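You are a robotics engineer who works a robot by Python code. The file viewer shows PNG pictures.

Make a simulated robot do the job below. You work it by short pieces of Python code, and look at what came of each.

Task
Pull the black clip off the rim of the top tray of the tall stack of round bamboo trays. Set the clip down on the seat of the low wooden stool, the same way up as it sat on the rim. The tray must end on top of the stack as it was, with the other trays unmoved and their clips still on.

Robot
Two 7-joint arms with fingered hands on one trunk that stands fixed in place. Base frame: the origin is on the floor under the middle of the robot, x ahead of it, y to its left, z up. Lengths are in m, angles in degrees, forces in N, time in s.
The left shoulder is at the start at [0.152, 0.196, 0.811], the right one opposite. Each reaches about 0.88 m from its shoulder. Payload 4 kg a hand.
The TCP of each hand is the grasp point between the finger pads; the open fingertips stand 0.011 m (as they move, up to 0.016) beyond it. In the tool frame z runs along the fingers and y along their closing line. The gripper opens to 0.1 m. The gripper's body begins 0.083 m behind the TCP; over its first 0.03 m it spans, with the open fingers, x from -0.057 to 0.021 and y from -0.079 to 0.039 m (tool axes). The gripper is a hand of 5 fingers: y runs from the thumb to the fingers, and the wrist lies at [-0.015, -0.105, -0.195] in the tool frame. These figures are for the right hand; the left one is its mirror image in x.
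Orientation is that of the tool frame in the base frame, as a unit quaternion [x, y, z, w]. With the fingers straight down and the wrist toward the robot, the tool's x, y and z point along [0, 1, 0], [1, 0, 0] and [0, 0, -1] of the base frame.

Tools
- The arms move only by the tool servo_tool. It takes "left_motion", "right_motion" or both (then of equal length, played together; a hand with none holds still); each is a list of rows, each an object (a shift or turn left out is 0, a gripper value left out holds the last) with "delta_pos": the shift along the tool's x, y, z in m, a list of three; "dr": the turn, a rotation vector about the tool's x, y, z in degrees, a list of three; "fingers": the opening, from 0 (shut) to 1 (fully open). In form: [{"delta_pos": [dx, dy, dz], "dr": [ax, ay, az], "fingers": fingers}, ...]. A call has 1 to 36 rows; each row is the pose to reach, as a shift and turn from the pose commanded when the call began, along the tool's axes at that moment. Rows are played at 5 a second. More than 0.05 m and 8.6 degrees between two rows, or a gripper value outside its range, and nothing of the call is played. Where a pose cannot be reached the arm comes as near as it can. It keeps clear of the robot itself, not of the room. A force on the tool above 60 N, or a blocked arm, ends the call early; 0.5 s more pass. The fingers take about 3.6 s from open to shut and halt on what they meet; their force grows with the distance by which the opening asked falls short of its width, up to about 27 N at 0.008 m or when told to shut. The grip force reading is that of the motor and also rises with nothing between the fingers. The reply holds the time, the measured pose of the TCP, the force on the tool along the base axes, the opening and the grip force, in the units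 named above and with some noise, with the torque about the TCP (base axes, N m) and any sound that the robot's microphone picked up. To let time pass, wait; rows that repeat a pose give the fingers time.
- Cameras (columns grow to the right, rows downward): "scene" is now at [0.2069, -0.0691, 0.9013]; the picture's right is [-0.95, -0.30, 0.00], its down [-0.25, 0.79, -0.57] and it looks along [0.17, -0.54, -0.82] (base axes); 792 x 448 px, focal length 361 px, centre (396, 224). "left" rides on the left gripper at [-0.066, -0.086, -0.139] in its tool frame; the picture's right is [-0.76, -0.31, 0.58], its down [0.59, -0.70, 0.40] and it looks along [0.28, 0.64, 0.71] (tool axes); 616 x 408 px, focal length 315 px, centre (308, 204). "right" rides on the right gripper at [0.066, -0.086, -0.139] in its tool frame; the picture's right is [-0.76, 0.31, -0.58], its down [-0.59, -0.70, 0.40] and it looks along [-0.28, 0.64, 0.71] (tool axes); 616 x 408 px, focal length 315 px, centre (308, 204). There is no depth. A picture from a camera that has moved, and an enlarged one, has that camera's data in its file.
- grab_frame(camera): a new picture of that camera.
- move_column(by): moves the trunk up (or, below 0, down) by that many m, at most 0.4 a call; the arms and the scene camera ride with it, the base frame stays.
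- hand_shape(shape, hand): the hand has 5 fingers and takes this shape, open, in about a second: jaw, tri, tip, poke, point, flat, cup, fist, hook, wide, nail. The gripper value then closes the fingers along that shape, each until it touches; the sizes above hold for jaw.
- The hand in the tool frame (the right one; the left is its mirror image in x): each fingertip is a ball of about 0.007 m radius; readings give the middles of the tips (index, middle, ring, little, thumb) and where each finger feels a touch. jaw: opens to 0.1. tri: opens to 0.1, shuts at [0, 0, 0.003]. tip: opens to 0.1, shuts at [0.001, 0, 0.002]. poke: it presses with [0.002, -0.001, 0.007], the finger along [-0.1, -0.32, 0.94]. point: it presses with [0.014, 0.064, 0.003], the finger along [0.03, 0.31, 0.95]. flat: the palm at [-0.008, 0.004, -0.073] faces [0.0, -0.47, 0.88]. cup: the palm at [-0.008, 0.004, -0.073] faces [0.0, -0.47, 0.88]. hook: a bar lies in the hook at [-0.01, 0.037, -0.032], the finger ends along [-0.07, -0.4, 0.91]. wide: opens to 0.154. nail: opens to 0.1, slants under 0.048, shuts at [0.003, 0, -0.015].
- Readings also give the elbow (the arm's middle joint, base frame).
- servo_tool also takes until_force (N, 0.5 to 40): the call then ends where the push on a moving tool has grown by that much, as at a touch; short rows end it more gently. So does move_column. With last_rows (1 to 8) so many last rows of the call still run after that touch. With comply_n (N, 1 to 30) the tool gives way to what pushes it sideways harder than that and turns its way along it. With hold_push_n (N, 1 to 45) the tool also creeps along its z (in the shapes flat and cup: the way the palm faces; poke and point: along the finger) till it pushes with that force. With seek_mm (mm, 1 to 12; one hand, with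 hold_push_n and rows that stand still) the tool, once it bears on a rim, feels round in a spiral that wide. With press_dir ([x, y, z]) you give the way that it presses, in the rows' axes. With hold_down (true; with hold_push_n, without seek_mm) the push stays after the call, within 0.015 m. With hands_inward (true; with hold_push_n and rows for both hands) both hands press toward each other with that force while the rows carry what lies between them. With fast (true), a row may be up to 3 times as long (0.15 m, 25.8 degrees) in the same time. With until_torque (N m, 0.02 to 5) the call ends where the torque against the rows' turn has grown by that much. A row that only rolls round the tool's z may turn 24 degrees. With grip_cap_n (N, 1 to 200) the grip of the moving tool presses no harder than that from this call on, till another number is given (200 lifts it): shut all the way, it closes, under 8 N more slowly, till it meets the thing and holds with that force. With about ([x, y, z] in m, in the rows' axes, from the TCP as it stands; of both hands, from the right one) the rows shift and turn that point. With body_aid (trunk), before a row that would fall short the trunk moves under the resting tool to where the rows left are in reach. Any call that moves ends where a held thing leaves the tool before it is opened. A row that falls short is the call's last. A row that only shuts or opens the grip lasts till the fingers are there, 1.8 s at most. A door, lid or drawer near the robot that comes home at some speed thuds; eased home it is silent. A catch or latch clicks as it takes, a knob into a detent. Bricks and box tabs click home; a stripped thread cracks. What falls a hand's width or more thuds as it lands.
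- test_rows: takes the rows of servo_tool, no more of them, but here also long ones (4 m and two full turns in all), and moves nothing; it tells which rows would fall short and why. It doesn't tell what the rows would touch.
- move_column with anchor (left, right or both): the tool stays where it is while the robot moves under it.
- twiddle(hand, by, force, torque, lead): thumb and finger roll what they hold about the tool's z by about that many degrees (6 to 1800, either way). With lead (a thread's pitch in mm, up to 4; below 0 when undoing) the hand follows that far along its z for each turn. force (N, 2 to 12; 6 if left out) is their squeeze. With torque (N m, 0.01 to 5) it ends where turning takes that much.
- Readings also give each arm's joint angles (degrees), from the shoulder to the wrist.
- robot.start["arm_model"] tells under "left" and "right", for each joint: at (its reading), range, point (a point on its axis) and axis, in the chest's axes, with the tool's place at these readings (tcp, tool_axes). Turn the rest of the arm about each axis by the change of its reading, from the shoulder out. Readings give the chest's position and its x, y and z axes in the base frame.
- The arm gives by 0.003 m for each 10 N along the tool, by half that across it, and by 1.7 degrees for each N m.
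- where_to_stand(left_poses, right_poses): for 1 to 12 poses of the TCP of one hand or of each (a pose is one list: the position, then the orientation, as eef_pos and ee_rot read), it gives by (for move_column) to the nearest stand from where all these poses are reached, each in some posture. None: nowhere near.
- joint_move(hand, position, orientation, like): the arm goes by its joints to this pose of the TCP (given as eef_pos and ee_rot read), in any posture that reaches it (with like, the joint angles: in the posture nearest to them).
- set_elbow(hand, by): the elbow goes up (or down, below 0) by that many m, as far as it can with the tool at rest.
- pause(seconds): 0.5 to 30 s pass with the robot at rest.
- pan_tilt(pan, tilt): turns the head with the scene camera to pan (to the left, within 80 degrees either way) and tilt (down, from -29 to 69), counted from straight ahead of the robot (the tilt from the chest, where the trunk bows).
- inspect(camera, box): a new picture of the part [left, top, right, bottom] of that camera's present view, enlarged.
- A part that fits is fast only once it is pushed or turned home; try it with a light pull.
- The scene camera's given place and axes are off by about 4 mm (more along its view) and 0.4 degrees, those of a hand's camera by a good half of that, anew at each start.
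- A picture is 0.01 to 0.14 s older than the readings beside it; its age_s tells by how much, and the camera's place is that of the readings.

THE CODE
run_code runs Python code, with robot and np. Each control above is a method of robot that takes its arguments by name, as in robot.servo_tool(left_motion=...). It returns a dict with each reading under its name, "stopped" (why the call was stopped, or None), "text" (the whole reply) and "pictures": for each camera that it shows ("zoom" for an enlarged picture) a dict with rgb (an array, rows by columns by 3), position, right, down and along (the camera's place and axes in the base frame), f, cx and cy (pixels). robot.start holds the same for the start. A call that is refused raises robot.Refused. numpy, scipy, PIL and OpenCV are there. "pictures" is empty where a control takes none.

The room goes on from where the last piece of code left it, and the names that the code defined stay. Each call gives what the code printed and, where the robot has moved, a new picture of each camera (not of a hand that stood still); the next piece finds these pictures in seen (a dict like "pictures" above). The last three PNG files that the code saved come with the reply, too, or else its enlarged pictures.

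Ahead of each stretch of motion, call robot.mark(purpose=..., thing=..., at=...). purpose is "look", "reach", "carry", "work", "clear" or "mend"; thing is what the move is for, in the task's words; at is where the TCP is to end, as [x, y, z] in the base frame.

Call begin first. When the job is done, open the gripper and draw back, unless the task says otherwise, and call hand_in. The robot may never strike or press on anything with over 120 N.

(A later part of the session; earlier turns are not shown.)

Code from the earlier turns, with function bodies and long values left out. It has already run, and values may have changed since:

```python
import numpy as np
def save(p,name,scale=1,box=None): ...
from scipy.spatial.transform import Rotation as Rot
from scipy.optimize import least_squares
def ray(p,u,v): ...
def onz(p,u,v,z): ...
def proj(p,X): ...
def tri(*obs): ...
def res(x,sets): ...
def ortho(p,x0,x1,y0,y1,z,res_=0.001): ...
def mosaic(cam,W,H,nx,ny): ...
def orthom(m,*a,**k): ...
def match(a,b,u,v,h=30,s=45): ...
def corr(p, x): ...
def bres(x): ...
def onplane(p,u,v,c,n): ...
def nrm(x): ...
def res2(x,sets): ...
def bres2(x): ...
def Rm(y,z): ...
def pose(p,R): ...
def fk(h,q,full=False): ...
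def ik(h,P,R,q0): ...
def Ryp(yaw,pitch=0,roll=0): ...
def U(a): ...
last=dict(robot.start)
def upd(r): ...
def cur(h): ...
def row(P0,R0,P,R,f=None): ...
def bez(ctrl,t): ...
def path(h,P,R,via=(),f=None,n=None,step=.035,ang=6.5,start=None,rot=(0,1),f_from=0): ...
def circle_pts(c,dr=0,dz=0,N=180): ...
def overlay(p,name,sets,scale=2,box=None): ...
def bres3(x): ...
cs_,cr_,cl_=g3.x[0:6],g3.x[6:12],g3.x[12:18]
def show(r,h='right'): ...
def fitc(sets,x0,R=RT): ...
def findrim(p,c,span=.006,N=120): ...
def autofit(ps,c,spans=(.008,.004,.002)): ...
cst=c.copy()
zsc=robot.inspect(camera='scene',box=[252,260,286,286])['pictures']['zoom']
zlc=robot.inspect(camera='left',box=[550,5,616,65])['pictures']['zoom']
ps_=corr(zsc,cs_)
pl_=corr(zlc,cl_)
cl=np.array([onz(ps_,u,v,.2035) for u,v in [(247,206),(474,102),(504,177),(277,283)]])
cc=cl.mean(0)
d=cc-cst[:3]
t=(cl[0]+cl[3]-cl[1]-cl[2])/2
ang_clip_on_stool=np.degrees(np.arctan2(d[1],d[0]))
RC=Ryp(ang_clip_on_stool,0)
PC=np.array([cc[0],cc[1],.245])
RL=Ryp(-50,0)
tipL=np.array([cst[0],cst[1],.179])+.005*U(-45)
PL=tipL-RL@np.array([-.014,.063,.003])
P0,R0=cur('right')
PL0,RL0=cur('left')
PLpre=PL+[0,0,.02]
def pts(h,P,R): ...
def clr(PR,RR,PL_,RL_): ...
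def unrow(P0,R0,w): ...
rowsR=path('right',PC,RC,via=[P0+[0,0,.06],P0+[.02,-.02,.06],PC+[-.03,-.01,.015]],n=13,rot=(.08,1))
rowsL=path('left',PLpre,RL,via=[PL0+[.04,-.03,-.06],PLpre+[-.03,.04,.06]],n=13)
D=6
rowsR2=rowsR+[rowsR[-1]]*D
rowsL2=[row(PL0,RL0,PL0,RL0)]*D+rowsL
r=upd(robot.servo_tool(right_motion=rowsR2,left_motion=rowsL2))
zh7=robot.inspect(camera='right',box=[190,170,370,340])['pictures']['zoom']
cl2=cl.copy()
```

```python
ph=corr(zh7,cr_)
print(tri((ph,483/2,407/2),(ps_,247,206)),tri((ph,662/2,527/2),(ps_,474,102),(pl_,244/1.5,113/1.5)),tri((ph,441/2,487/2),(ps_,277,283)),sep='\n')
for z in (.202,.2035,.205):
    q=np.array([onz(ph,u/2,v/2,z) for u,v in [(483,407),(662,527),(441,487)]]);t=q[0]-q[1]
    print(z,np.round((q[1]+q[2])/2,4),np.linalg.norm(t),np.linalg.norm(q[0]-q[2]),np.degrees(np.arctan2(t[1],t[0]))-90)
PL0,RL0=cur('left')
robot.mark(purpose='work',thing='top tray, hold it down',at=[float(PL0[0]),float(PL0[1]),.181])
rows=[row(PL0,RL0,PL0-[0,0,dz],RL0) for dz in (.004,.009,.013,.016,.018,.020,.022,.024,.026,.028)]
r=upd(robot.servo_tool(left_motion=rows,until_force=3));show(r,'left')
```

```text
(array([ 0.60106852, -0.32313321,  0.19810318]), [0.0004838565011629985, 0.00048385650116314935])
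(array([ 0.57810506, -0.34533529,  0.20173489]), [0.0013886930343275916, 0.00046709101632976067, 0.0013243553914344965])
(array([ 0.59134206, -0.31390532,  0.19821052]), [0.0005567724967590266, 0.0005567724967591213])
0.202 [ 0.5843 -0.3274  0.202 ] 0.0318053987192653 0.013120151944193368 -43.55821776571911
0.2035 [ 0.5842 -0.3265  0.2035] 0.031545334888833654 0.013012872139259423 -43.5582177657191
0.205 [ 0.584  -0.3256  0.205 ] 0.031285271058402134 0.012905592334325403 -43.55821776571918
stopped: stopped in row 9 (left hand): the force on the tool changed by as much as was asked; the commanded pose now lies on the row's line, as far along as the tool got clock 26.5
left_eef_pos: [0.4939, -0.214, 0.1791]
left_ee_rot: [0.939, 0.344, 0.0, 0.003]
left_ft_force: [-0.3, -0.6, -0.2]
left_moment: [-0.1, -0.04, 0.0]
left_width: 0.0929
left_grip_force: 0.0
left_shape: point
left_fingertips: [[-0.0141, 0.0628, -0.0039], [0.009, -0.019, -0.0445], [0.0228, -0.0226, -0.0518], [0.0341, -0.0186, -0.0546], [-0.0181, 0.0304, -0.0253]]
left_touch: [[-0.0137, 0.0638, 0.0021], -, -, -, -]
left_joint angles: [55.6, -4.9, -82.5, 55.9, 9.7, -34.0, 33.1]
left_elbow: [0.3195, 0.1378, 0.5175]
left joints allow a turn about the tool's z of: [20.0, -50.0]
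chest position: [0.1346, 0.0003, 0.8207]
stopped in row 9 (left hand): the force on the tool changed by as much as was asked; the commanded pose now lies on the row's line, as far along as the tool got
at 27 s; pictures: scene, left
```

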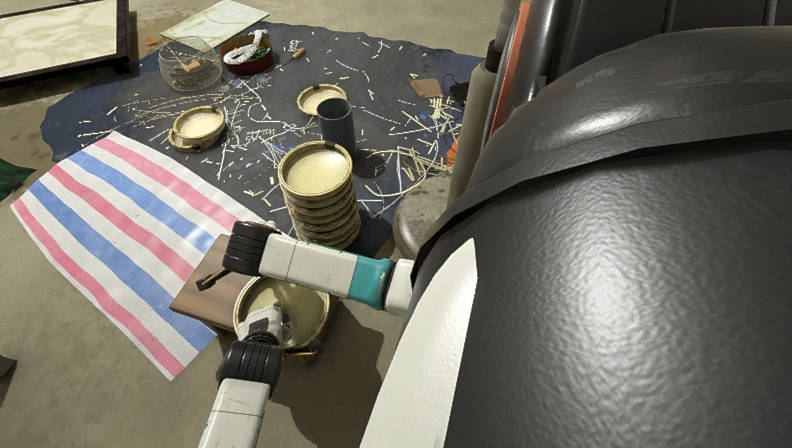

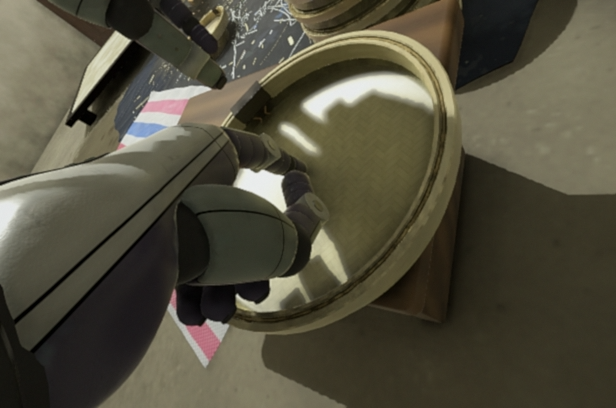

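```python
r=upd(robot.servo_tool(left_motion=[{'delta_pos':[0,0,0]}]*4,hold_push_n=15,hold_down=True,press_dir=[0,0,1]));show(r,'left')
PCg=np.array([.5843,-.3274,.1992]);RC=Ryp(-43.4,0)
robot.mark(purpose='reach',thing='black clip',at=[float(a) for a in PCg])
rows=path('right',PCg,RC,n=6)
r=upd(robot.servo_tool(right_motion=rows,until_force=4));show(r,'both')
zh8=robot.inspect(camera='right',box=[220,190,370,330])['pictures']['zoom']
zl8=robot.inspect(camera='left',box=[190,50,310,150])['pictures']['zoom']
P0,R0=cur('right')
overlay(corr(zh8,cr_),'a.png',[(circle_pts(cst,N=72),(255,0,0)),(np.array([P0+R0@[sx*.016,sy*.0065,-.0033] for sx in(-1,1) for sy in(-1,1)]),(0,255,0))],2)
save(zl8,'b.png',1.5)
```

```text
stopped: None clock 27.6
left_eef_pos: [0.4943, -0.2163, 0.1754]
left_ee_rot: [0.939, 0.343, 0.002, 0.015]
left_ft_force: [-2.3, 5.5, 14.4]
left_mean force: [-1.33, 2.79, 9.45]
left_still pressing with: 15
left_moment: [-0.77, -0.42, 0.04]
left_width: 0.0
left_grip_force: 0.0
left_shape: point
left_fingertips: [[-0.0141, 0.0628, -0.0039], [0.009, -0.019, -0.0445], [0.0228, -0.0226, -0.0518], [0.0341, -0.0186, -0.0546], [-0.0181, 0.0304, -0.0253]]
left_touch: [[-0.0142, 0.0619, 0.0003], -, -, -, -]
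left_joint angles: [54.9, -5.1, -82.1, 54.5, 8.3, -31.4, 33.6]
left_elbow: [0.3164, 0.1322, 0.5173]
left joints allow a turn about the tool's z of: [20.0, -50.0]
chest position: [0.134, 0.0005, 0.8196]
stopped: None clock 30.1
left_eef_pos: [0.4962, -0.2182, 0.1748]
left_ee_rot: [0.939, 0.344, 0.001, 0.019]
left_ft_force: [0.9, 1.2, 14.4]
left_still pressing with: 15
left_moment: [-0.86, -0.44, 0.1]
left_width: 0.0
left_grip_force: 0.1
left_shape: point
left_fingertips: [[-0.0143, 0.0655, -0.005], [0.009, -0.019, -0.0445], [0.0228, -0.0226, -0.0518], [0.0341, -0.0186, -0.0546], [-0.0181, 0.0304, -0.0253]]
left_touch: [[-0.0142, 0.0652, -0.0006], -, -, -, -]
left_joint angles: [55.0, -5.9, -82.0, 52.9, 8.5, -30.3, 33.5]
left_elbow: [0.3151, 0.1304, 0.5154]
right_eef_pos: [0.5839, -0.3277, 0.1989]
right_ee_rot: [0.918, 0.395, 0.002, -0.001]
right_ft_force: [-0.8, 0.5, 0.6]
right_moment: [-0.02, 0.02, -0.03]
right_width: 0.035
right_grip_force: 0.0
right_shape: tri
right_fingertips: [[0.008, 0.0241, 0.0041], [-0.0094, 0.0235, 0.0033], [-0.0237, -0.0159, -0.041], [-0.0331, -0.0162, -0.0483], [-0.0012, -0.0245, 0.0025]]
right_joint angles: [27.9, 12.5, -4.1, 79.3, -18.0, -56.0, 57.2]
right_elbow: [0.1914, -0.2679, 0.477]
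right joints allow a turn about the tool's z of: [100.0, -60.0]
chest position: [0.1338, 0.0005, 0.8201]
at 30 s; pictures: scene, right, left, a.png, b.png
```

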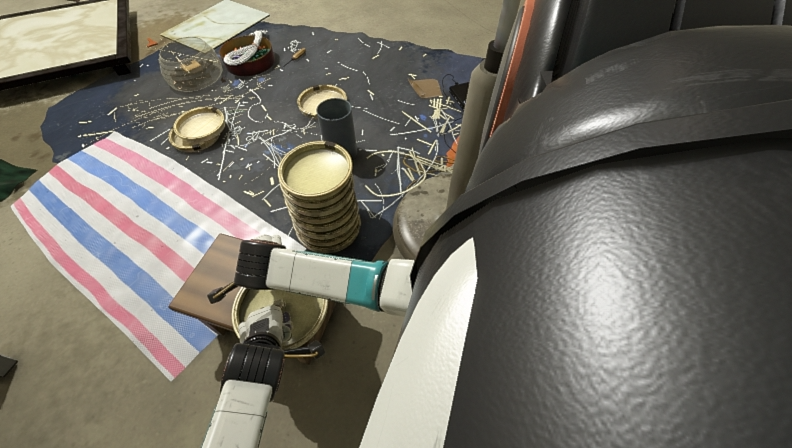

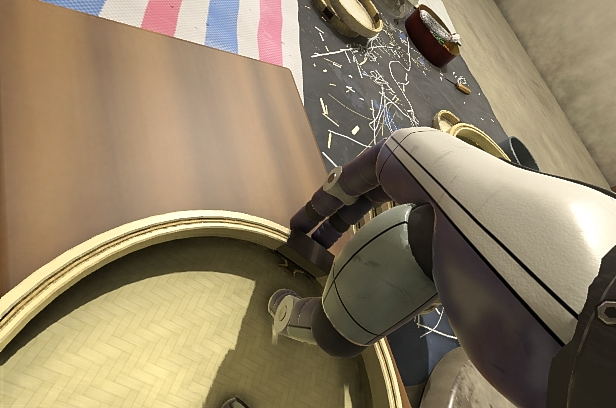

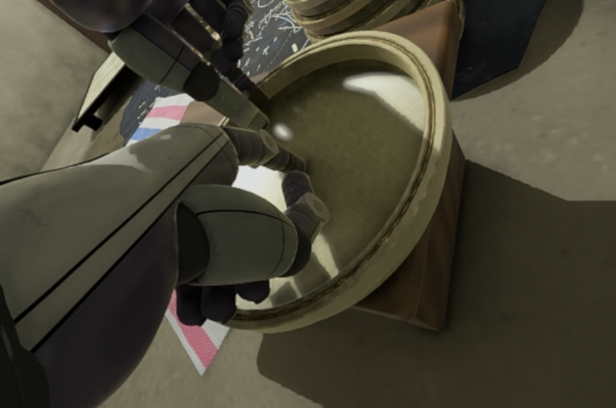

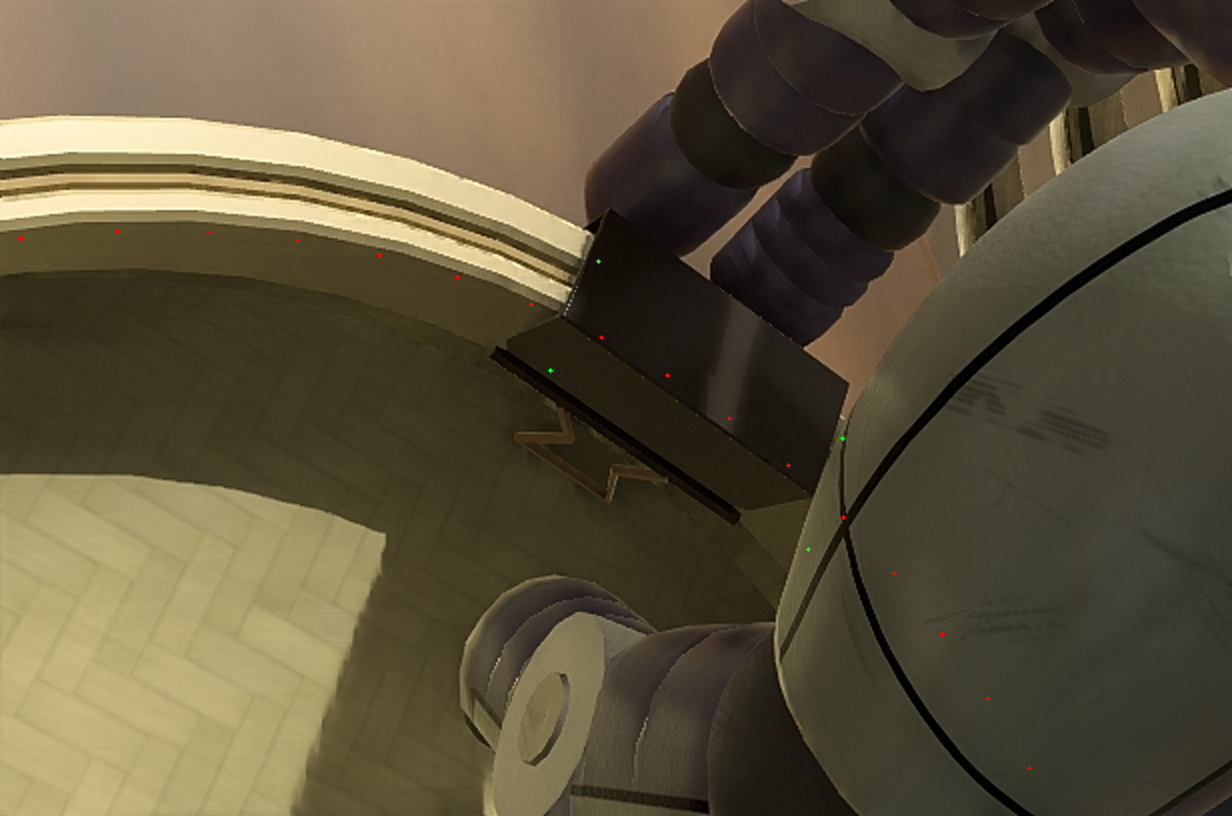

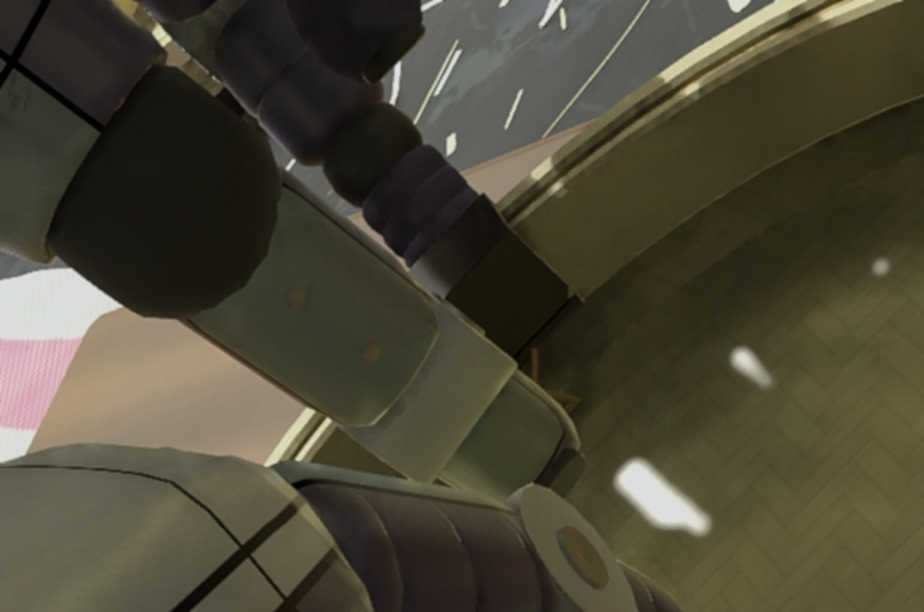

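```python
ph=corr(zh8,cr_);pl=corr(zl8,cl_)
for z in (.201,.2025,.204):
    q=np.array([onz(ph,u/2,v/2,z) for u,v in [(610,208),(849,385),(563,316)]]);t=q[0]-q[1];m=(q[1]+q[2])/2
    print(z,np.round(m,4),np.round(R0.T@(m-P0),4),np.linalg.norm(t),np.linalg.norm(q[0]-q[2]),np.degrees(np.arctan2(t[1],t[0]))-90)
print(tri((ph,849/2,385/2),(pl,482/1.5,194/1.5)),tri((ph,813/2,497/2),(pl,508/1.5,224/1.5)),tri((ph,737/2,521/2),(pl,582/1.5,300/1.5)),tri((ph,608/2,499/2),(pl,580/1.5,400/1.5)),sep='\n')
```

```text
0.201 [ 0.5891 -0.3319  0.201 ] [ 0.0005  0.0066 -0.0021] 0.03225311382136041 0.013517047974779062 -43.86459069035653
0.2025 [ 0.5888 -0.3307  0.2025] [ 0.0012  0.0056 -0.0036] 0.03190667019756264 0.013371855944348527 -43.864590690356515
0.204 [ 0.5885 -0.3294  0.204 ] [ 0.002   0.0045 -0.0051] 0.0315602265737651 0.013226663913918036 -43.86459069035665
(array([ 0.58259773, -0.34869967,  0.20173306]), [0.0009090861073705848, 0.0009090861073705803])
(array([ 0.5725805 , -0.33954937,  0.20207186]), [0.0014794161618971605, 0.0014794161618973212])
(array([ 0.57327845, -0.34032581,  0.18772171]), [0.0008814995364853763, 0.0008814995364854665])
(array([ 0.57968434, -0.3326201 ,  0.17792863]), [0.0011755956219262182, 0.0011755956219261995])
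at 30 s; pictures: none, as the robot has not moved
```

```python
dp=[.0008,.0055,.0002]
robot.mark(purpose='reach',thing='black clip',at=[float(a) for a in P0+R0@dp])
rows=[{'delta_pos':[.0004,.003,0]},{'delta_pos':dp,'fingers':0.28},{'delta_pos':dp,'fingers':0.0}]
r=upd(robot.servo_tool(right_motion=rows,grip_cap_n=14));show(r,'both')
zh9=robot.inspect(camera='right',box=[220,190,370,330])['pictures']['zoom']
zl9=robot.inspect(camera='left',box=[190,50,310,150])['pictures']['zoom']
```

```text
stopped: None clock 32.6
left_eef_pos: [0.4966, -0.2197, 0.176]
left_ee_rot: [0.939, 0.343, 0.001, 0.021]
left_ft_force: [2.5, -0.6, 15.5]
left_still pressing with: 15
left_moment: [-0.89, -0.47, 0.14]
left_width: 0.0
left_grip_force: 0.1
left_shape: point
left_fingertips: [[-0.0148, 0.0616, -0.0037], [0.009, -0.019, -0.0445], [0.0228, -0.0226, -0.0518], [0.0341, -0.0186, -0.0546], [-0.0181, 0.0304, -0.0253]]
left_touch: [[-0.0138, 0.062, -0.0007], -, -, -, -]
left_joint angles: [55.0, -5.9, -81.9, 53.0, 8.3, -30.2, 33.6]
left_elbow: [0.3151, 0.1304, 0.5154]
right_eef_pos: [0.5886, -0.3304, 0.1978]
right_ee_rot: [0.919, 0.395, 0.004, -0.001]
right_ft_force: [0.0, -0.4, -0.1]
right_moment: [0.01, -0.02, -0.02]
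right_width: 0.0127
right_grip_force: 13.9
right_shape: tri
right_fingertips: [[0.0096, 0.014, 0.0038], [-0.0089, 0.0145, 0.0029], [-0.0226, -0.0179, -0.0457], [-0.0314, -0.0172, -0.0554], [0.0, -0.0102, 0.0015]]
right_touch: [[0.0089, 0.0092, 0.0039], [-0.009, 0.009, 0.003], -, -, [0.0002, -0.0046, 0.0017]]
right_joint angles: [28.6, 12.7, -4.0, 78.3, -17.6, -55.6, 57.0]
right_elbow: [0.1939, -0.2686, 0.4791]
right joints allow a turn about the tool's z of: [100.0, -60.0]
chest position: [0.1338, 0.0005, 0.82]
at 33 s; pictures: scene, right, 112_zoom.png, 113_zoom.png
```

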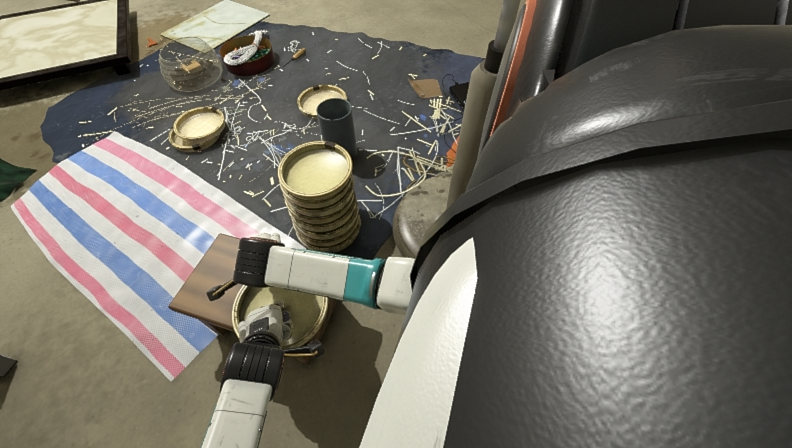

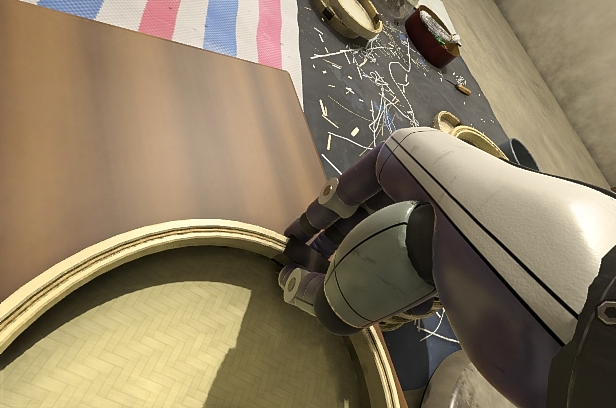

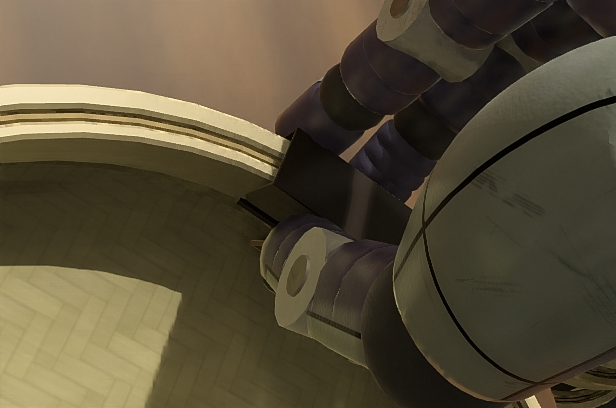

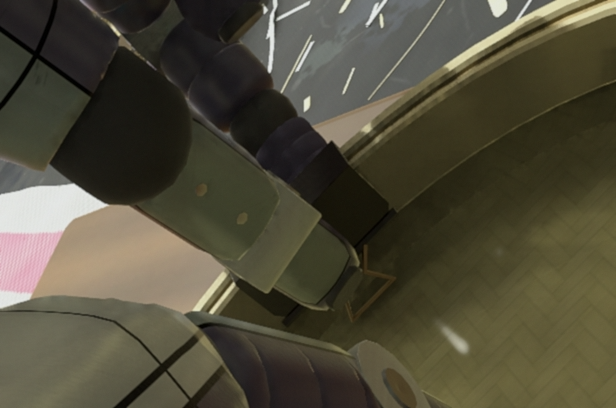

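```python
Pc0,Rc0=cur('right')
robot.mark(purpose='work',thing='black clip, pull it off the rim',at=[float(a) for a in Pc0+[0,0,.045]])
rows=[row(Pc0,Rc0,Pc0+[0,0,dz],Rc0) for dz in (.002,.004,.006,.008,.010)]
r=upd(robot.servo_tool(right_motion=rows,until_force=12));show(r,'both')
zh10=robot.inspect(camera='right',box=[220,190,370,330])['pictures']['zoom']
zl10=robot.inspect(camera='left',box=[190,50,310,150])['pictures']['zoom']
```

```text
stopped: None clock 33.9
left_eef_pos: [0.4962, -0.2191, 0.1759]
left_ee_rot: [0.939, 0.344, 0.002, 0.019]
left_ft_force: [2.5, -2.3, 13.8]
left_still pressing with: 15
left_moment: [-0.78, -0.45, 0.09]
left_width: 0.0931
left_grip_force: 0.0
left_shape: point
left_fingertips: [[-0.0148, 0.0616, -0.0037], [0.009, -0.019, -0.0445], [0.0228, -0.0226, -0.0518], [0.0341, -0.0186, -0.0546], [-0.0181, 0.0304, -0.0253]]
left_touch: [[-0.0146, 0.0614, 0.0002], -, -, -, -]
left_joint angles: [55.0, -5.9, -81.9, 53.2, 8.4, -30.5, 33.5]
left_elbow: [0.3151, 0.1304, 0.5154]
right_eef_pos: [0.5879, -0.3302, 0.2094]
right_ee_rot: [0.919, 0.395, 0.004, -0.001]
right_ft_force: [0.1, 1.1, 0.1]
right_moment: [0.0, 0.01, -0.02]
right_width: 0.0126
right_grip_force: 13.8
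right_shape: tri
right_fingertips: [[0.0096, 0.014, 0.0038], [-0.0089, 0.0145, 0.0029], [-0.0229, -0.0204, -0.0552], [-0.0317, -0.0171, -0.0616], [0.0, -0.0102, 0.0015]]
right_touch: [[0.0087, 0.0088, 0.0026], [-0.0093, 0.0086, 0.003], -, -, [0.0007, -0.0056, 0.0016]]
right_joint angles: [28.2, 12.9, -3.7, 80.6, -16.9, -57.3, 56.1]
right_elbow: [0.1902, -0.2712, 0.481]
right joints allow a turn about the tool's z of: [100.0, -70.0]
chest position: [0.1338, 0.0005, 0.82]
heard: pop
at 34 s; pictures: scene, right, left, 116_zoom.png, 117_zoom.png
```

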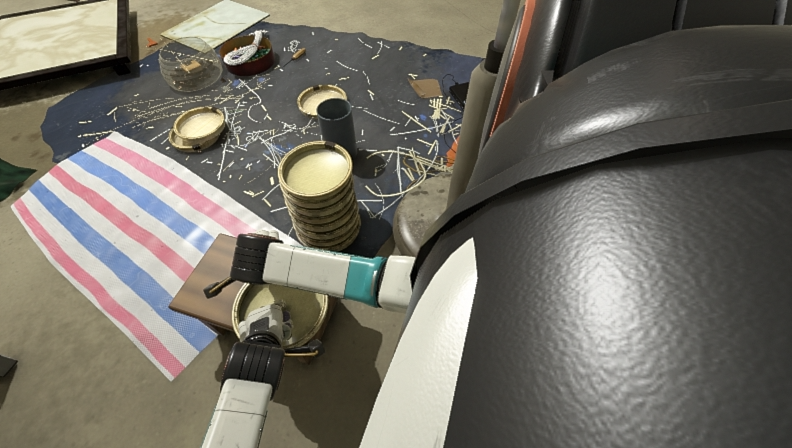

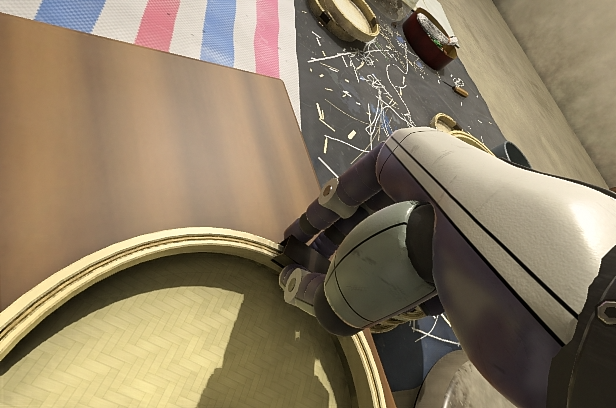

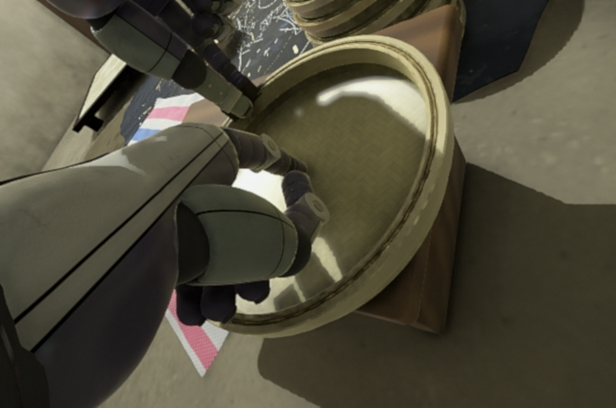

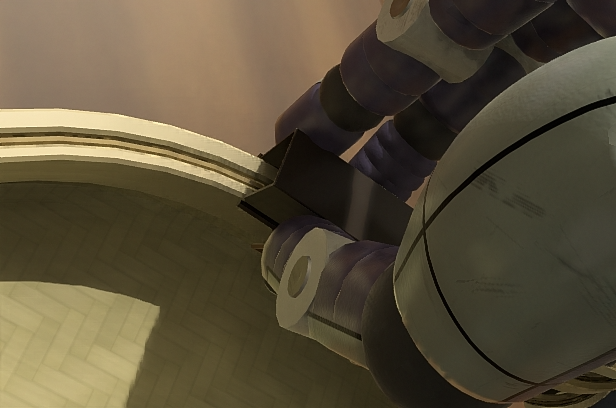

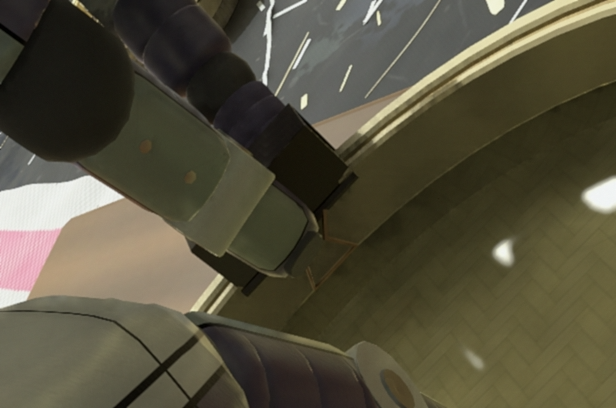

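```python
P0,R0=cur('right');PL0,RL0=cur('left')
rows=path('right',P0+[0,0,.028],R0,n=4)
r=upd(robot.servo_tool(right_motion=rows));show(r)
P0,R0=cur('right');PL0,RL0=cur('left')
RD=Ryp(-25,0);PD=np.array([.683,-.305,.203])
rowsR=path('right',PD,RD,via=[P0+[.06,.012,.006],PD+[0,0,.03]],n=11)
rowsL=path('left',np.array([.385,-.04,.36]),Ryp(-32,0),via=[PL0+[0,0,.07],PL0+[-.03,.04,.11]],n=11)
print([float(round(clr(*unrow(P0,R0,a),*unrow(PL0,RL0,b)),3)) for a,b in zip(rowsR,rowsL)])
t=robot.test_rows(right_motion=rowsR,left_motion=rowsL);print(t['text'])
if t['text'].startswith('every row') and not r['stopped'] and r['right_width']>.009:
    robot.mark(purpose='carry',thing='black clip, to the seat of the stool',at=[.683,-.305,.185])
    r=upd(robot.servo_tool(right_motion=rowsR,left_motion=rowsL));show(r,'both')
zh11=robot.inspect(camera='right',box=[220,190,370,330])['pictures']['zoom']
P0,R0=cur('right')
for cam in ('left','scene'):
    p=robot.grab_frame(camera=cam)['pictures'][cam];u,v=proj(p,P0);print(cam,u,v)
```

```text
stopped: None clock 35.2
right_eef_pos: [0.5884, -0.3303, 0.2339]
right_ee_rot: [0.919, 0.395, 0.003, -0.001]
right_ft_force: [-0.3, -0.1, -0.4]
right_moment: [0.04, 0.0, 0.0]
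right_width: 0.0127
right_grip_force: 14.4
right_shape: tri
right_fingertips: [[0.0084, 0.0143, 0.0026], [-0.0089, 0.0145, 0.0029], [-0.0229, -0.0204, -0.0552], [-0.0317, -0.0171, -0.0616], [0.0, -0.0102, 0.0015]]
right_touch: [[0.0095, 0.0089, 0.0024], [-0.0083, 0.0098, 0.0034], -, -, [-0.0006, -0.0045, 0.0024]]
right_joint angles: [27.3, 13.5, -3.1, 86.3, -15.4, -61.9, 54.0]
right_elbow: [0.187, -0.2748, 0.4792]
right joints allow a turn about the tool's z of: [120.0, -150.0]
chest position: [0.1338, 0.0005, 0.82]
[0.044, 0.046, 0.043, 0.051, 0.067, 0.092, 0.12, 0.146, 0.167, 0.182, 0.188]
every row is in reach
left fingertips at the last pose, as now bent (base frame): [[0.429, -0.086, 0.361], [0.374, -0.025, 0.405], [0.379, -0.012, 0.411], [0.387, -0.005, 0.416], [0.4, -0.073, 0.383]]
right fingertips at the last pose, as now bent (base frame): [[0.7, -0.303, 0.203], [0.693, -0.319, 0.203], [0.656, -0.318, 0.261], [0.654, -0.327, 0.268], [0.675, -0.301, 0.204]]
stopped: stopped in row 10 (left hand): the arm was blocked (forearm on something outside); the commanded pose is now the measured one clock 37.4
left_eef_pos: [0.41, -0.087, 0.3359]
left_ee_rot: [0.889, 0.457, 0.003, -0.014]
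left_ft_force: [-0.9, -0.1, 0.5]
left_moment: [0.03, 0.02, -0.01]
left_width: 0.0931
left_grip_force: 0.1
left_shape: point
left_fingertips: [[-0.0148, 0.0616, -0.0037], [0.009, -0.019, -0.0445], [0.0228, -0.0226, -0.0518], [0.0341, -0.0186, -0.0546], [-0.0181, 0.0304, -0.0253]]
left_joint angles: [49.0, 21.5, -79.1, 117.3, -0.7, -75.9, 48.6]
left_elbow: [0.2837, 0.297, 0.5089]
right_eef_pos: [0.6751, -0.3084, 0.2251]
right_ee_rot: [0.861, 0.509, -0.004, -0.001]
right_ft_force: [-0.6, -0.2, -0.3]
right_moment: [-0.01, -0.03, 0.01]
right_width: 0.0109
right_grip_force: 14.6
right_shape: tri
right_fingertips: [[0.0081, 0.0136, 0.0027], [-0.0089, 0.0145, 0.0029], [-0.0229, -0.0204, -0.0552], [-0.0317, -0.0171, -0.0616], [0.0, -0.0102, 0.0015]]
right_touch: [[0.008, 0.008, 0.0035], [-0.0085, 0.0082, 0.0022], -, -, [-0.0005, -0.0044, 0.0022]]
right_joint angles: [41.8, 14.6, -9.3, 67.7, -7.2, -51.6, 41.5]
right_elbow: [0.269, -0.2795, 0.4987]
left joints allow a turn about the tool's z of: [250.0, -90.0]
right joints allow a turn about the tool's z of: [70.0, -90.0]
the left forearm leant on something, up to 27 N
chest position: [0.1345, 0.0008, 0.8214]
stops so far: 1
stopped in row 10 (left hand): the arm was blocked (forearm on something outside); the commanded pose is now the measured one
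left 291.52416636158375 76.57409542617026
scene 219.58997348174833 260.9927132951673
at 37 s; pictures: scene, right, left, 122_zoom.png
```

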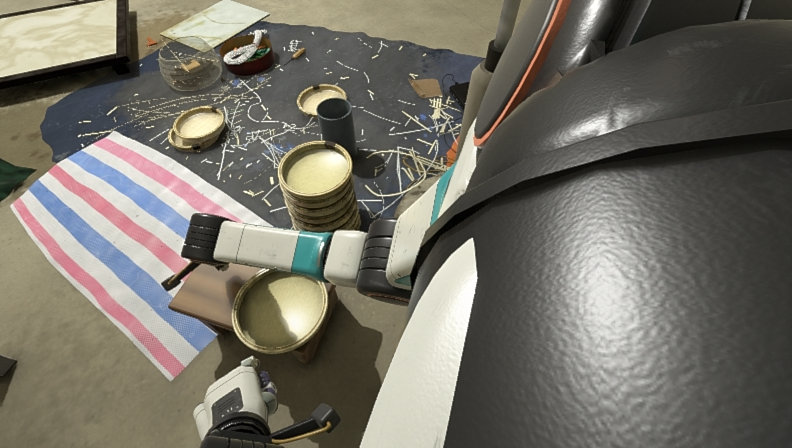

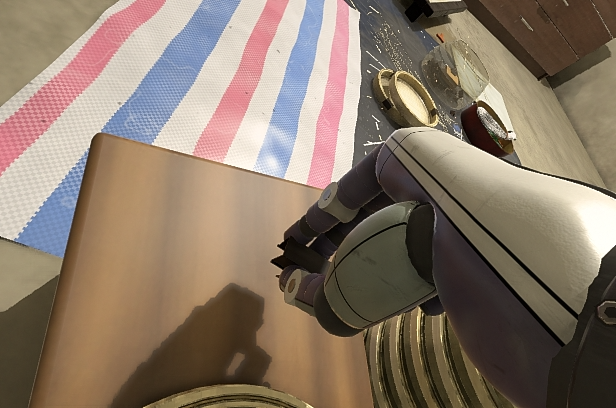

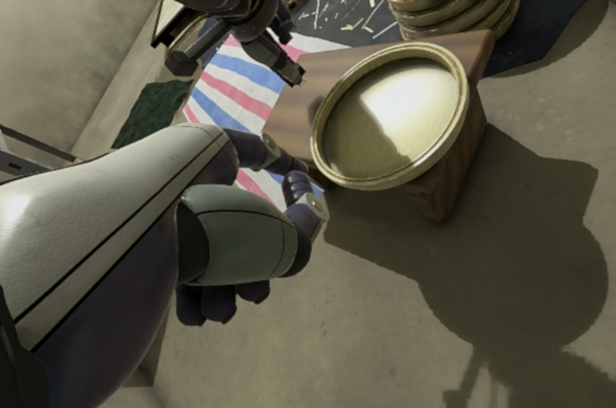

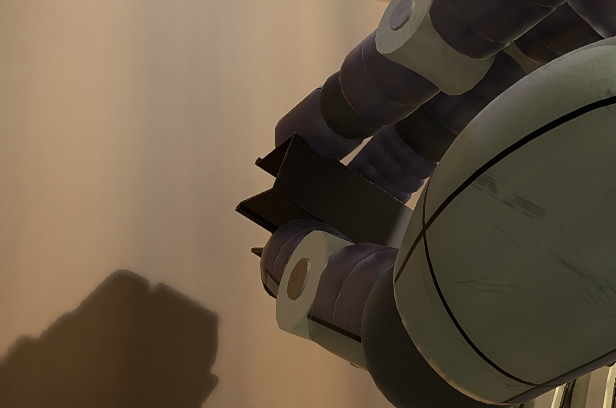

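```python
robot.mark(purpose='look',thing='what the left forearm touched',at=[float(a) for a in last['left_eef_pos']])
r=upd(robot.pan_tilt(pan=55,tilt=45));show(r,'both');print(r['head pan, tilt'])
```

```text
stopped: None clock 39.9
left_eef_pos: [0.4099, -0.0874, 0.3358]
left_ee_rot: [0.889, 0.457, 0.003, -0.014]
left_ft_force: [0.6, 0.1, -0.2]
left_moment: [-0.01, 0.02, -0.03]
left_width: 0.0931
left_grip_force: 0.0
left_shape: point
left_fingertips: [[-0.0148, 0.0616, -0.0037], [0.009, -0.019, -0.0445], [0.0228, -0.0226, -0.0518], [0.0341, -0.0186, -0.0546], [-0.0181, 0.0304, -0.0253]]
left_joint angles: [49.0, 21.4, -79.1, 117.3, -0.7, -75.9, 48.6]
left_elbow: [0.2837, 0.297, 0.5089]
right_eef_pos: [0.675, -0.3081, 0.2251]
right_ee_rot: [0.861, 0.509, -0.004, -0.001]
right_ft_force: [-0.8, -0.2, 1.1]
right_moment: [0.02, 0.0, -0.01]
right_width: 0.0109
right_grip_force: 13.5
right_shape: tri
right_fingertips: [[0.0081, 0.0136, 0.0027], [-0.0089, 0.0145, 0.0029], [-0.0229, -0.0204, -0.0552], [-0.0317, -0.0171, -0.0616], [0.0, -0.0102, 0.0015]]
right_touch: [[0.0081, 0.0078, 0.0025], [-0.0096, 0.0084, 0.0027], -, -, [0.0006, -0.0046, 0.0019]]
right_joint angles: [41.8, 14.5, -9.3, 67.6, -7.3, -51.6, 41.5]
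right_elbow: [0.269, -0.2795, 0.4987]
chest position: [0.1343, 0.0008, 0.8214]
stops so far: 1
[54.9, 45.0]
at 40 s; pictures: scene
```

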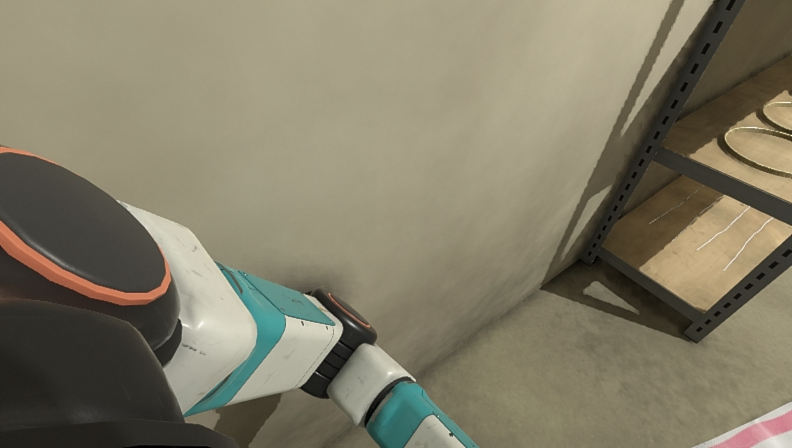

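```python
p=corr(seen['scene'],cs_)
print([np.round(onz(p,u,v,0),3) for u,v in [(541,288),(450,355),(580,260)]])
qL=np.array(last['left_joint angles']);PLn,RLn,pp=fk('left',qL,True)
s_,e_,w_=pp[1],pp[3],pp[5];a=(w_-s_)/np.linalg.norm(w_-s_);print(s_,e_,w_)
for d in (-40,-30,-20,-10,0,10,20,30,40): print(d,np.round(s_+Rot.from_rotvec(a*np.radians(d)).apply(e_-s_),3))
```

```text
[array([0.957, 0.342, 0.   ]), array([0.591, 0.343, 0.   ]), array([1.149, 0.34 , 0.   ])]
[0.1515483  0.19600194 0.81192563] [0.28250879 0.29342759 0.50848309] [ 0.33250945 -0.01985354  0.53369834]
-40 [0.125 0.213 0.469]
-30 [0.161 0.241 0.47 ]
-20 [0.201 0.264 0.478]
-10 [0.241 0.282 0.491]
0 [0.283 0.293 0.508]
10 [0.323 0.298 0.531]
20 [0.361 0.296 0.557]
30 [0.395 0.288 0.586]
40 [0.426 0.273 0.618]
at 40 s; pictures: none, as the robot has not moved
```

```python
robot.mark(purpose='mend',thing='left elbow, away from the wall',at=[float(a) for a in last['left_eef_pos']])
r=upd(robot.set_elbow(hand='left',by=-0.032));show(r,'left')
r=upd(robot.pan_tilt(pan=-72.5,tilt=55.5));print(r['head pan, tilt'])
P0,R0=cur('right')
# pose of the clip in the hand, from its corners
ph=corr(zh11,cr_)
Mdl=np.array([[.016,.0066,0],[.016,-.0066,0],[.016,-.0073,.0142],[.016,.0073,.0142]]);uv=np.array([(295,133),(272,188),(236,209),(256,163)])
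def e(x):
    X=P0+(R0@(x[:3]+Rot.from_rotvec([x[3],0,0]).apply(Mdl)).T).T
    return np.r_[(proj(ph,X)-uv).ravel(),(x[1]-.0018)/.0005]
s=least_squares(e,[0,.002,-.004,0],x_scale=.01);print(s.x,np.degrees(s.x[3]),np.round(s.fun,1))
zl11=robot.inspect(camera='left',box=[255,45,335,110])['pictures']['zoom']
```

```text
stopped: None clock 40.9
left_eef_pos: [0.4084, -0.0878, 0.3368]
left_ee_rot: [0.89, 0.456, 0.002, -0.013]
left_ft_force: [0.3, 1.0, -0.2]
left_moment: [-0.03, 0.0, -0.03]
left_width: 0.0931
left_grip_force: 0.0
left_shape: point
left_fingertips: [[-0.0148, 0.0616, -0.0037], [0.009, -0.019, -0.0445], [0.0228, -0.0226, -0.0518], [0.0341, -0.0186, -0.0546], [-0.0181, 0.0304, -0.0253]]
left_joint angles: [35.3, 17.3, -65.1, 117.3, -4.6, -75.1, 33.5]
left_elbow: [0.2165, 0.2725, 0.4801]
chest position: [0.1343, 0.0008, 0.8215]
stops so far: 1
[-72.4, 55.4]
[-0.00205716  0.00275598 -0.00027704  0.08935671] 5.119762425331486 [-0.2  1.   2.  -1.6 -3.1  5.7  1.  -4.8  1.9]
at 43 s; pictures: scene, 130_zoom.png
```

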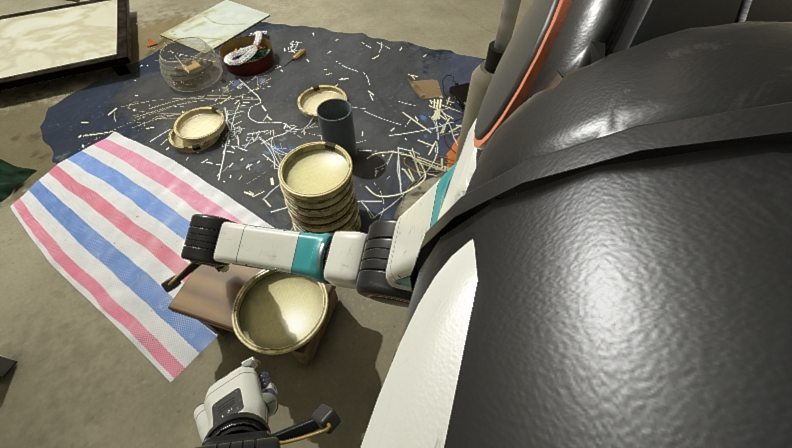

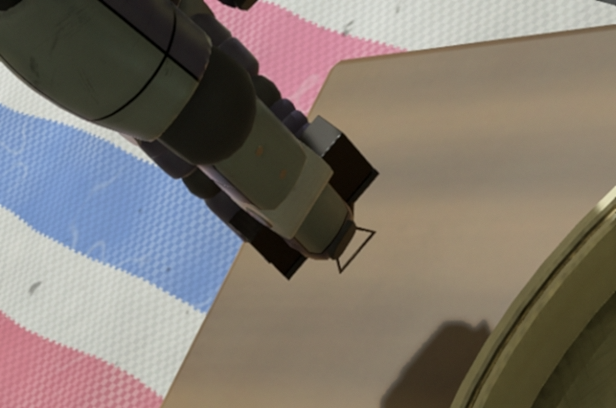

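```python
P0,R0=cur('right');RD=Ryp(-28,0)
robot.mark(purpose='carry',thing='black clip, onto the seat of the stool',at=[.679,-.306,.186])
zs_=[.221,.216,.211,.206,.201,.197,.194,.192,.190,.188,.1865,.185,.1835,.182,.1805]
rv=Rot.from_matrix(R0.T@RD).as_rotvec()
rows=[]
for i,z in enumerate(zs_):
    a=min(1,(i+1)/4);xy=P0[:2]*(1-a)+np.array([.679,-.306])*a
    rows.append(row(P0,R0,np.r_[xy,z],R0@Rot.from_rotvec(rv*a).as_matrix()))
r=upd(robot.servo_tool(right_motion=rows,until_force=2.0));show(r)
zh12=robot.inspect(camera='right',box=[220,190,370,330])['pictures']['zoom']
zl12=robot.inspect(camera='left',box=[265,55,345,120])['pictures']['zoom']
```

```text
stopped: stopped in row 9 (right hand): the force on the tool changed by as much as was asked; the commanded pose now lies on the row's line, as far along as the tool got clock 45.7
right_eef_pos: [0.6791, -0.3053, 0.1964]
right_ee_rot: [0.857, 0.516, -0.001, -0.001]
right_ft_force: [0.0, -0.3, 1.3]
right_moment: [0.01, -0.02, -0.01]
right_width: 0.009
right_grip_force: 13.9
right_shape: tri
right_fingertips: [[0.0077, 0.012, 0.0027], [-0.0088, 0.0129, 0.0041], [-0.0229, -0.0204, -0.0552], [-0.0317, -0.0171, -0.0616], [0.0002, -0.0101, 0.0029]]
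right_touch: [[0.0078, 0.0079, 0.003], [-0.0084, 0.0081, 0.0037], -, -, [-0.0004, -0.0064, 0.0031]]
right_joint angles: [44.0, 13.3, -9.9, 59.0, -8.5, -44.6, 42.2]
right_elbow: [0.2812, -0.2675, 0.5021]
right joints allow a turn about the tool's z of: [60.0, -70.0]
chest position: [0.1342, 0.0008, 0.8215]
stops so far: 1
stopped in row 9 (right hand): the force on the tool changed by as much as was asked; the commanded pose now lies on the row's line, as far along as the tool got
at 46 s; pictures: scene, right, 133_zoom.png, 134_zoom.png
```

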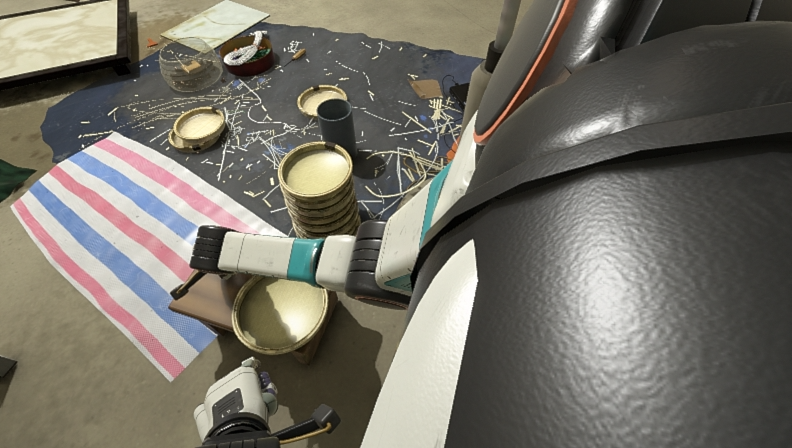

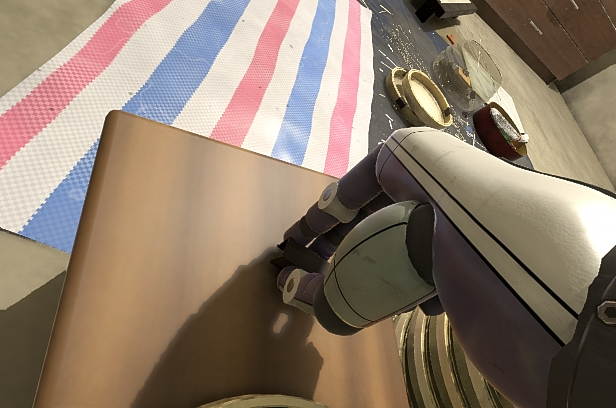

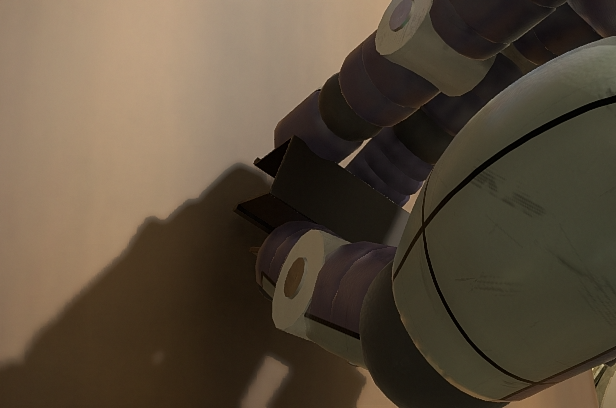

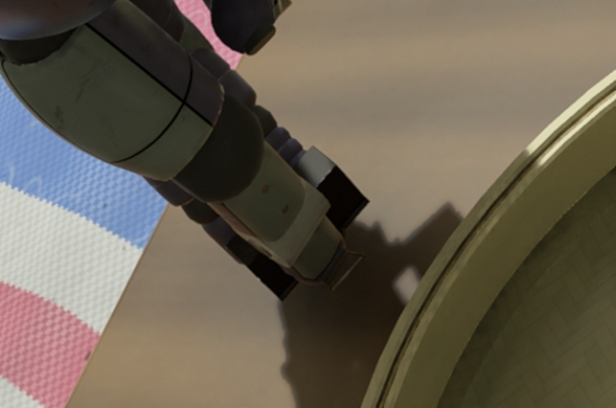

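```python
P0,R0=cur('right')
robot.mark(purpose='clear',thing='black clip',at=[float(a) for a in P0+[0,0,.05]])
r=upd(robot.servo_tool(right_motion=[{'fingers':0.36}]));show(r)
zh13=robot.inspect(camera='right',box=[220,190,370,330])['pictures']['zoom']
zl13=robot.inspect(camera='left',box=[265,55,345,120])['pictures']['zoom']
zlt=robot.inspect(camera='left',box=[290,30,490,200])['pictures']['zoom']
zst_=robot.inspect(camera='scene',box=[220,255,345,365])['pictures']['zoom']
c=cst.copy();c[:2]+=[.004,-.004]
c,k,e=autofit([corr(zlt,cl_),corr(zst_,cs_)],c);print(np.round(c,4),k,e)
for p in [corr(zlt,cl_),corr(zst_,cs_)]:
    a=autofit([p],c,(.004,.002));print(np.round(a[0],4),a[1:])
cst2=c.copy()
save(zh13,'a.png');save(zl13,'b.png');overlay(corr(zlt,cl_),'c.png',[(circle_pts(c,N=72),(255,0,0))],1.5)
```

```text
stopped: None clock 47.6
right_eef_pos: [0.679, -0.3068, 0.1952]
right_ee_rot: [0.857, 0.516, -0.001, -0.001]
right_ft_force: [-0.7, 0.1, -0.4]
right_mean force: [0.07, 0.09, 0.3]
right_moment: [-0.01, 0.03, 0.02]
right_width: 0.0359
right_grip_force: 0.0
right_shape: tri
right_fingertips: [[0.0076, 0.0249, 0.0037], [-0.0087, 0.0255, 0.0035], [-0.024, -0.0167, -0.041], [-0.0332, -0.0155, -0.0486], [-0.0001, -0.0253, 0.0024]]
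right_joint angles: [43.9, 13.3, -9.8, 59.1, -8.6, -44.6, 42.2]
right_elbow: [0.2813, -0.2686, 0.5004]
right joints allow a turn about the tool's z of: [60.0, -70.0]
chest position: [0.1343, 0.0008, 0.8215]
stops so far: 1
[ 0.5226 -0.2706  0.2002  0.0914  0.0049  0.0038] [77, 45] 0.44
[ 0.5222 -0.2709  0.2003  0.0914  0.0013 -0.001 ] ([76], 0.02)
[ 0.5249 -0.2708  0.196   0.0914 -0.005  -0.0078] ([45], 0.07)
at 48 s; pictures: scene, right, a.png, b.png, c.png
```

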